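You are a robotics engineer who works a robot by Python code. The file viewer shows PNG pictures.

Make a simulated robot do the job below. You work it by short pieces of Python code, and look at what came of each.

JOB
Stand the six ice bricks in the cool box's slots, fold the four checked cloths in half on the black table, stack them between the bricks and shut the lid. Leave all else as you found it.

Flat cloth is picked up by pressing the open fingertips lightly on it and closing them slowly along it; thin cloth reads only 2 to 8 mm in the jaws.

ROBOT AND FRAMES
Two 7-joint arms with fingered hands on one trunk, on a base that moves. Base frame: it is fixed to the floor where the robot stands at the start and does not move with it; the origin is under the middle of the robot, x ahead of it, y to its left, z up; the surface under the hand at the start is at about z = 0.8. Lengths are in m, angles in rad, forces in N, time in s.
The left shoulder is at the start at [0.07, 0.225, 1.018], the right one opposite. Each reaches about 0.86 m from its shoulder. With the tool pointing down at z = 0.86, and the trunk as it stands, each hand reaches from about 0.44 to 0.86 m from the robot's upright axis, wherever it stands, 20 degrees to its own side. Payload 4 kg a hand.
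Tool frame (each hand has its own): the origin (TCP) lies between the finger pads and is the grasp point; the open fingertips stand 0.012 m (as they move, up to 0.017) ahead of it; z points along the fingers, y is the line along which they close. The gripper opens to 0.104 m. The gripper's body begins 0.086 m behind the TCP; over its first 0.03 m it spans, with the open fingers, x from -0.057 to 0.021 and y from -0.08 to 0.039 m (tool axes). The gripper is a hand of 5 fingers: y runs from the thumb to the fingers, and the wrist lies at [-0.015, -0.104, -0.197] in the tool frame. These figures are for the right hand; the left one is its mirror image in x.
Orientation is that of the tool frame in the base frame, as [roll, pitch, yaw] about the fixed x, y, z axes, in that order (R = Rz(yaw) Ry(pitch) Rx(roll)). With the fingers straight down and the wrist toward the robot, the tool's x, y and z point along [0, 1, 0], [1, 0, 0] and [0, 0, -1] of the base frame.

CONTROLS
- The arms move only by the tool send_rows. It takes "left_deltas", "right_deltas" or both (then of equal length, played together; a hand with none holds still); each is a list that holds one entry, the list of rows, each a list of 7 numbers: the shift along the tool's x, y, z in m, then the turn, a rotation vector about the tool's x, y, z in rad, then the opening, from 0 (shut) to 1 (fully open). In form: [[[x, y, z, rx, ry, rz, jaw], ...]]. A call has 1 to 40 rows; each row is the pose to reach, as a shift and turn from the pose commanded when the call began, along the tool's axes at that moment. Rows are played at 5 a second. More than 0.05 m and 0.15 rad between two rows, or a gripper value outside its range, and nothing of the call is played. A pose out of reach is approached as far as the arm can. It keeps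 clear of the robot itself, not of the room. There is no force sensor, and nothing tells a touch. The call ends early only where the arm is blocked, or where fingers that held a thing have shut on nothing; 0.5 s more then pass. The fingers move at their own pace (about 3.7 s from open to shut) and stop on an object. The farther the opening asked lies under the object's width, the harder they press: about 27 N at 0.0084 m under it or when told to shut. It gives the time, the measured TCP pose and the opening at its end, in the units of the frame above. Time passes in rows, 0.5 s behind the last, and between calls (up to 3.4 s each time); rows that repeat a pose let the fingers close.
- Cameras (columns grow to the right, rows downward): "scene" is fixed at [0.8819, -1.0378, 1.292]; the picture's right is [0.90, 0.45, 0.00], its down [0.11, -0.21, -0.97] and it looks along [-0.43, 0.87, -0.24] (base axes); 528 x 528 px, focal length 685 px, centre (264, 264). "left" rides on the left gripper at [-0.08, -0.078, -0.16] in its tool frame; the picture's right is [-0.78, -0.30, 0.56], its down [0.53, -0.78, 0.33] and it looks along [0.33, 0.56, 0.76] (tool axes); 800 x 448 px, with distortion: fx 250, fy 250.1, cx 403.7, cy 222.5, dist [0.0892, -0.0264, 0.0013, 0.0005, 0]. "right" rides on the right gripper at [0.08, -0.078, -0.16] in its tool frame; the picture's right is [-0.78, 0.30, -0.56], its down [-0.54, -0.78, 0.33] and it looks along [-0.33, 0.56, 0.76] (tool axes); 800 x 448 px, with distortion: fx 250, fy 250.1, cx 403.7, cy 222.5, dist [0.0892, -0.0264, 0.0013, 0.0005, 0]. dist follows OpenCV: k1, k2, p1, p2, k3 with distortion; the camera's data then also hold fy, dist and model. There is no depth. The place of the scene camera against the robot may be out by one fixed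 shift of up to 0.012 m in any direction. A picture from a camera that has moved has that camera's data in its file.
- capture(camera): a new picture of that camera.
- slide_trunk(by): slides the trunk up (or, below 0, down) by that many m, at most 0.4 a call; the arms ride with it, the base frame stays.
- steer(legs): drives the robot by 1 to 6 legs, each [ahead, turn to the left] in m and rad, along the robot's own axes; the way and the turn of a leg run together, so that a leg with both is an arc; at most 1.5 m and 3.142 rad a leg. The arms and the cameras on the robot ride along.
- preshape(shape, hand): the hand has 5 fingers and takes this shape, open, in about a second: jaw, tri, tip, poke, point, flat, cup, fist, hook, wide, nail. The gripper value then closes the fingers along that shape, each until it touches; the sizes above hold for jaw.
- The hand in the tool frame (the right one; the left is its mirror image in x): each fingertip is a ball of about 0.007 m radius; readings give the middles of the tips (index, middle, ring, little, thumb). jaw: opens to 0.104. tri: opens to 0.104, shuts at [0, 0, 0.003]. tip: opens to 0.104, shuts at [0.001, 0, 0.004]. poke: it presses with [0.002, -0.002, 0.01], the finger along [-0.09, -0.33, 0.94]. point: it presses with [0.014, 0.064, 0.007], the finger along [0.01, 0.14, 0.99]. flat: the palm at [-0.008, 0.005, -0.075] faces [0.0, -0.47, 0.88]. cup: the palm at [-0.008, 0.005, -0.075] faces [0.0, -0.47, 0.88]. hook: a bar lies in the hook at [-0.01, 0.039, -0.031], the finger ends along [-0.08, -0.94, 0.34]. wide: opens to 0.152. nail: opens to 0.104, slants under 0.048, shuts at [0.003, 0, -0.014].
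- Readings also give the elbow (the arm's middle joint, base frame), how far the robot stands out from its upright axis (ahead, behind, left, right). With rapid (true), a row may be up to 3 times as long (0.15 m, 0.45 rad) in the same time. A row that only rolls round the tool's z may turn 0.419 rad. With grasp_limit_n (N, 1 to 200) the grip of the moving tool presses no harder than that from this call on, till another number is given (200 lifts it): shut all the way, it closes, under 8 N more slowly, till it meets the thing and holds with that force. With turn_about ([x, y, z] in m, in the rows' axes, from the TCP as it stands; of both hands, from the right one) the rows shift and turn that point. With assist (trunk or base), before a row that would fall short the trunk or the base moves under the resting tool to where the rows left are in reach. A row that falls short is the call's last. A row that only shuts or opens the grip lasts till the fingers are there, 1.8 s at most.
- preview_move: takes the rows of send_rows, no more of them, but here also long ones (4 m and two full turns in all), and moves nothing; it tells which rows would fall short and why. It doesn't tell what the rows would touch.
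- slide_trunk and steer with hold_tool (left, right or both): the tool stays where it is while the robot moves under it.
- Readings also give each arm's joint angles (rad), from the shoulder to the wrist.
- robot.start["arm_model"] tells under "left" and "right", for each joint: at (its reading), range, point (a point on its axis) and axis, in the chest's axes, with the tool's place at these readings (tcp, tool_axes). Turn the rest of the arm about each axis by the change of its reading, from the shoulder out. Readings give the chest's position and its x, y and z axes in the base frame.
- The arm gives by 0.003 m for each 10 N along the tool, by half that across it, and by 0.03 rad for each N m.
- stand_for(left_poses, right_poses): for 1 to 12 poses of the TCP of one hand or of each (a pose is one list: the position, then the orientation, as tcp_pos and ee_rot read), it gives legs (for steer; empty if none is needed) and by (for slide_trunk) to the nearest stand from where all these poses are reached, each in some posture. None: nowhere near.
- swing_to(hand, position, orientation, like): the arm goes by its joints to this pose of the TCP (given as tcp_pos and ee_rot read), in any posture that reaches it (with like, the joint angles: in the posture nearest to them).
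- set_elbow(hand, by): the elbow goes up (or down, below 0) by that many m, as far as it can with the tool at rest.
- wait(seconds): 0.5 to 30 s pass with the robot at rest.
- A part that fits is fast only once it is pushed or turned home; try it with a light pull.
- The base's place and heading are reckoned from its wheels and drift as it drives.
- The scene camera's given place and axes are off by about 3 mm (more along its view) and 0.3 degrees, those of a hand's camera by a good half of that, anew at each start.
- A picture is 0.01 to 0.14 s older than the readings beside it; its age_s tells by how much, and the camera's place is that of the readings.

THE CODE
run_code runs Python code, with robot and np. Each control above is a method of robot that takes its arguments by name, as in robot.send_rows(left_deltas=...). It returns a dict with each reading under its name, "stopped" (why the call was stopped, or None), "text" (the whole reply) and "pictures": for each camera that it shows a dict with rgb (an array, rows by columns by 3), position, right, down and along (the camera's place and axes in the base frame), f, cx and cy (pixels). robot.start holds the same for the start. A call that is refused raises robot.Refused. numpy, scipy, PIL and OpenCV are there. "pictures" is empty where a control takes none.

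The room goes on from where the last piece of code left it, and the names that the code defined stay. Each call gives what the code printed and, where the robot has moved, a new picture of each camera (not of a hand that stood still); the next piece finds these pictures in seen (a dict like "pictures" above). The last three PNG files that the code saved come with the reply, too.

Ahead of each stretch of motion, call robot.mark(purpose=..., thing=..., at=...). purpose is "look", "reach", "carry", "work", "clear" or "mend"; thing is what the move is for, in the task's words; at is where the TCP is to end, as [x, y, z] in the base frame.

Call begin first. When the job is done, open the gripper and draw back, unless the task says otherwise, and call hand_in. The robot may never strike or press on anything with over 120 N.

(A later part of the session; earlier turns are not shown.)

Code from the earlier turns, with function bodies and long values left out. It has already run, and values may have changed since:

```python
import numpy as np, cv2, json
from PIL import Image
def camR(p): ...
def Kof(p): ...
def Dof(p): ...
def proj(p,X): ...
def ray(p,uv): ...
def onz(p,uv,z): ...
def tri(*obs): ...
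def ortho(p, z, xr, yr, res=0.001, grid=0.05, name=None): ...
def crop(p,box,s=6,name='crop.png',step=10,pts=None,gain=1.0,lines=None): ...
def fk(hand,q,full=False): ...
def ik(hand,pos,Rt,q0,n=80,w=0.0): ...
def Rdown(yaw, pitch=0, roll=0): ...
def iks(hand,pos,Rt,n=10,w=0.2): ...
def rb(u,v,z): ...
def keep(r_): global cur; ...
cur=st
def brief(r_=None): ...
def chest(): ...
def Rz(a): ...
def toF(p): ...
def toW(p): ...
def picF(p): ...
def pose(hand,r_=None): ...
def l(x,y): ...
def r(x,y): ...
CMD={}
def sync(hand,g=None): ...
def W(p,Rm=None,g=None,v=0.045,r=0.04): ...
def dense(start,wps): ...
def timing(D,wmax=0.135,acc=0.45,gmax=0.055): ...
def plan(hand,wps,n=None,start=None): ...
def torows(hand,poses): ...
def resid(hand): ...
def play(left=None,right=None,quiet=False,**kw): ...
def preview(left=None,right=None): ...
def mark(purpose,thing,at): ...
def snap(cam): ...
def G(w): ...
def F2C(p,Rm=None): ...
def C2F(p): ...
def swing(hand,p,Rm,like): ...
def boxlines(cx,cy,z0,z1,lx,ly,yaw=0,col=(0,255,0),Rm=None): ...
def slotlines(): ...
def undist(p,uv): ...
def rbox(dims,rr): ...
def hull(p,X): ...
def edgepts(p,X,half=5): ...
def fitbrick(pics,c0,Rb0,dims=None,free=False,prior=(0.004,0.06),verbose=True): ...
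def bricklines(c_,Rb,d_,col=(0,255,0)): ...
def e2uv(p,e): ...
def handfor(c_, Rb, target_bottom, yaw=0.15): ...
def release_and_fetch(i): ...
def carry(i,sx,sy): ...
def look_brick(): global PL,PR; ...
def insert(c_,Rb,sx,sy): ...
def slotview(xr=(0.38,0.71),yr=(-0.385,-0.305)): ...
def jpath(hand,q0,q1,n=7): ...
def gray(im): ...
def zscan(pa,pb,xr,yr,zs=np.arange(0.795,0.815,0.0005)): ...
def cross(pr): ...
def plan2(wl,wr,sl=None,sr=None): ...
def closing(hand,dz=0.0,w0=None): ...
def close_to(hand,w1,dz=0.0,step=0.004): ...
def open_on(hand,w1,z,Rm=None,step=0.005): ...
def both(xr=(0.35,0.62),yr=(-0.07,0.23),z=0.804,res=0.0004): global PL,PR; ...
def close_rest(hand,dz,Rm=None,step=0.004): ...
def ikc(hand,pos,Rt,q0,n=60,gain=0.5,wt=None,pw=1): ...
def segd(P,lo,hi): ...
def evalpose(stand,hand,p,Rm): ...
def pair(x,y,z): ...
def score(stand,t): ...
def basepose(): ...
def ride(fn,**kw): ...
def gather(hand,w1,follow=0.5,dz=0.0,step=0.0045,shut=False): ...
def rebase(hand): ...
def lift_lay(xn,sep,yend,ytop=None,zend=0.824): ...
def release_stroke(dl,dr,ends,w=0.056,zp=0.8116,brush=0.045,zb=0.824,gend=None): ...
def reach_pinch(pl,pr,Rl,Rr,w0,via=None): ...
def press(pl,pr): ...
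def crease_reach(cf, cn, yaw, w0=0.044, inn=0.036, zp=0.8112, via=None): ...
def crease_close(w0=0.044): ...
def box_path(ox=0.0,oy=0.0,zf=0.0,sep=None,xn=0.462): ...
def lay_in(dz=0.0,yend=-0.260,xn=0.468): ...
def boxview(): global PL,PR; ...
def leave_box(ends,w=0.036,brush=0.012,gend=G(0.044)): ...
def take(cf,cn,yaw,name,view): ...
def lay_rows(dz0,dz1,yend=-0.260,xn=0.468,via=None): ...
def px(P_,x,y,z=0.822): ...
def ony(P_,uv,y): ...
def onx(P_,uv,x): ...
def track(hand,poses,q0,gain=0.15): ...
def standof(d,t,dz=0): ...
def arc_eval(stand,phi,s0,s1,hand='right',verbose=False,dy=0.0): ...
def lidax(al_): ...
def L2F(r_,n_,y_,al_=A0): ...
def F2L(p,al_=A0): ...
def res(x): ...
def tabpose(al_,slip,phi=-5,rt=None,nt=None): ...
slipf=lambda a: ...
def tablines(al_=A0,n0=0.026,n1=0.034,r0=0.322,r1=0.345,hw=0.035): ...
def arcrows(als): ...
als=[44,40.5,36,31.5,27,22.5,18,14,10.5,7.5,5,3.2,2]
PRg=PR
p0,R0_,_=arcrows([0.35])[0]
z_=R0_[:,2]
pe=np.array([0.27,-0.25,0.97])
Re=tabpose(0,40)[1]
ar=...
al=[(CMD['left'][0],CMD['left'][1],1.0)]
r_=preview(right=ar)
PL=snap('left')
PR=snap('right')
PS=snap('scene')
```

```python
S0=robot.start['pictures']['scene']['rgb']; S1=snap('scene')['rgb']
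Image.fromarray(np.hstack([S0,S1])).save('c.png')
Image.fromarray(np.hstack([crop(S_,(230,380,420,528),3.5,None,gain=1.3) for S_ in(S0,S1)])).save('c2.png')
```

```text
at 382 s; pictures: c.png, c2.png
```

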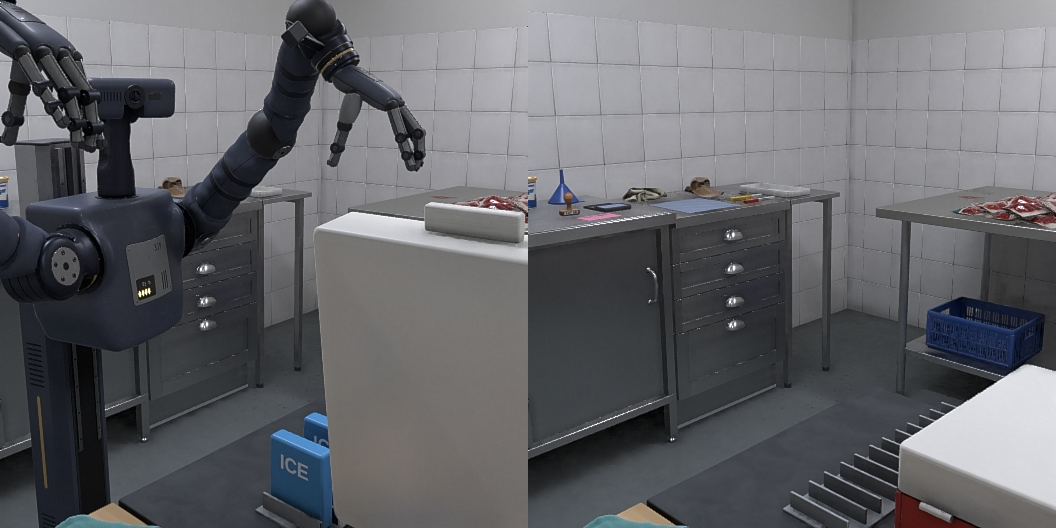

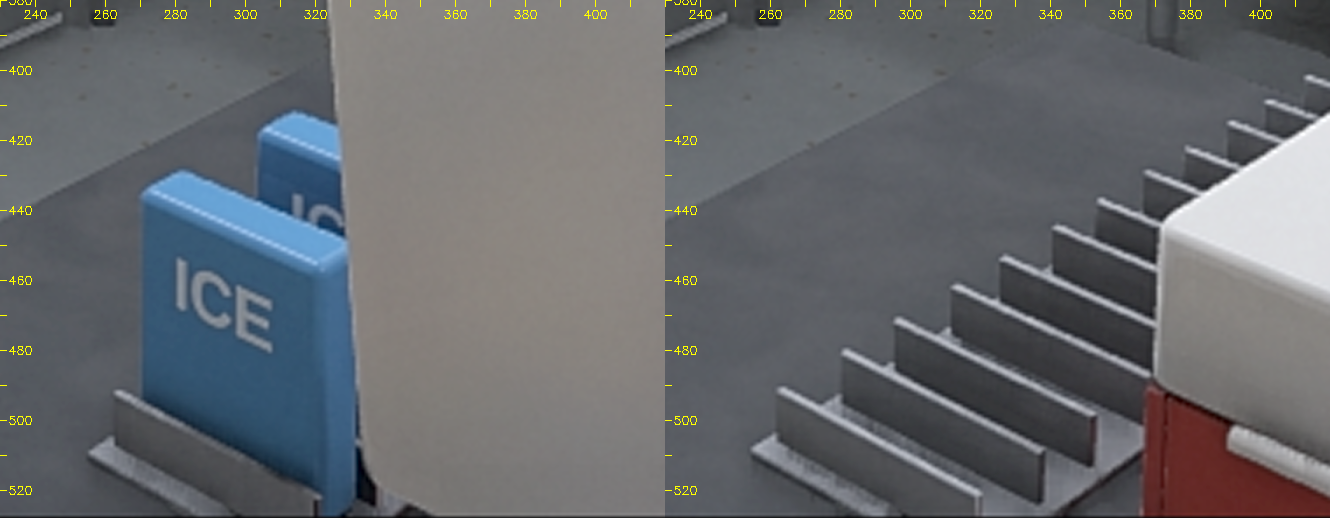

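Request:
hand_in()

```text
Handed in.
```

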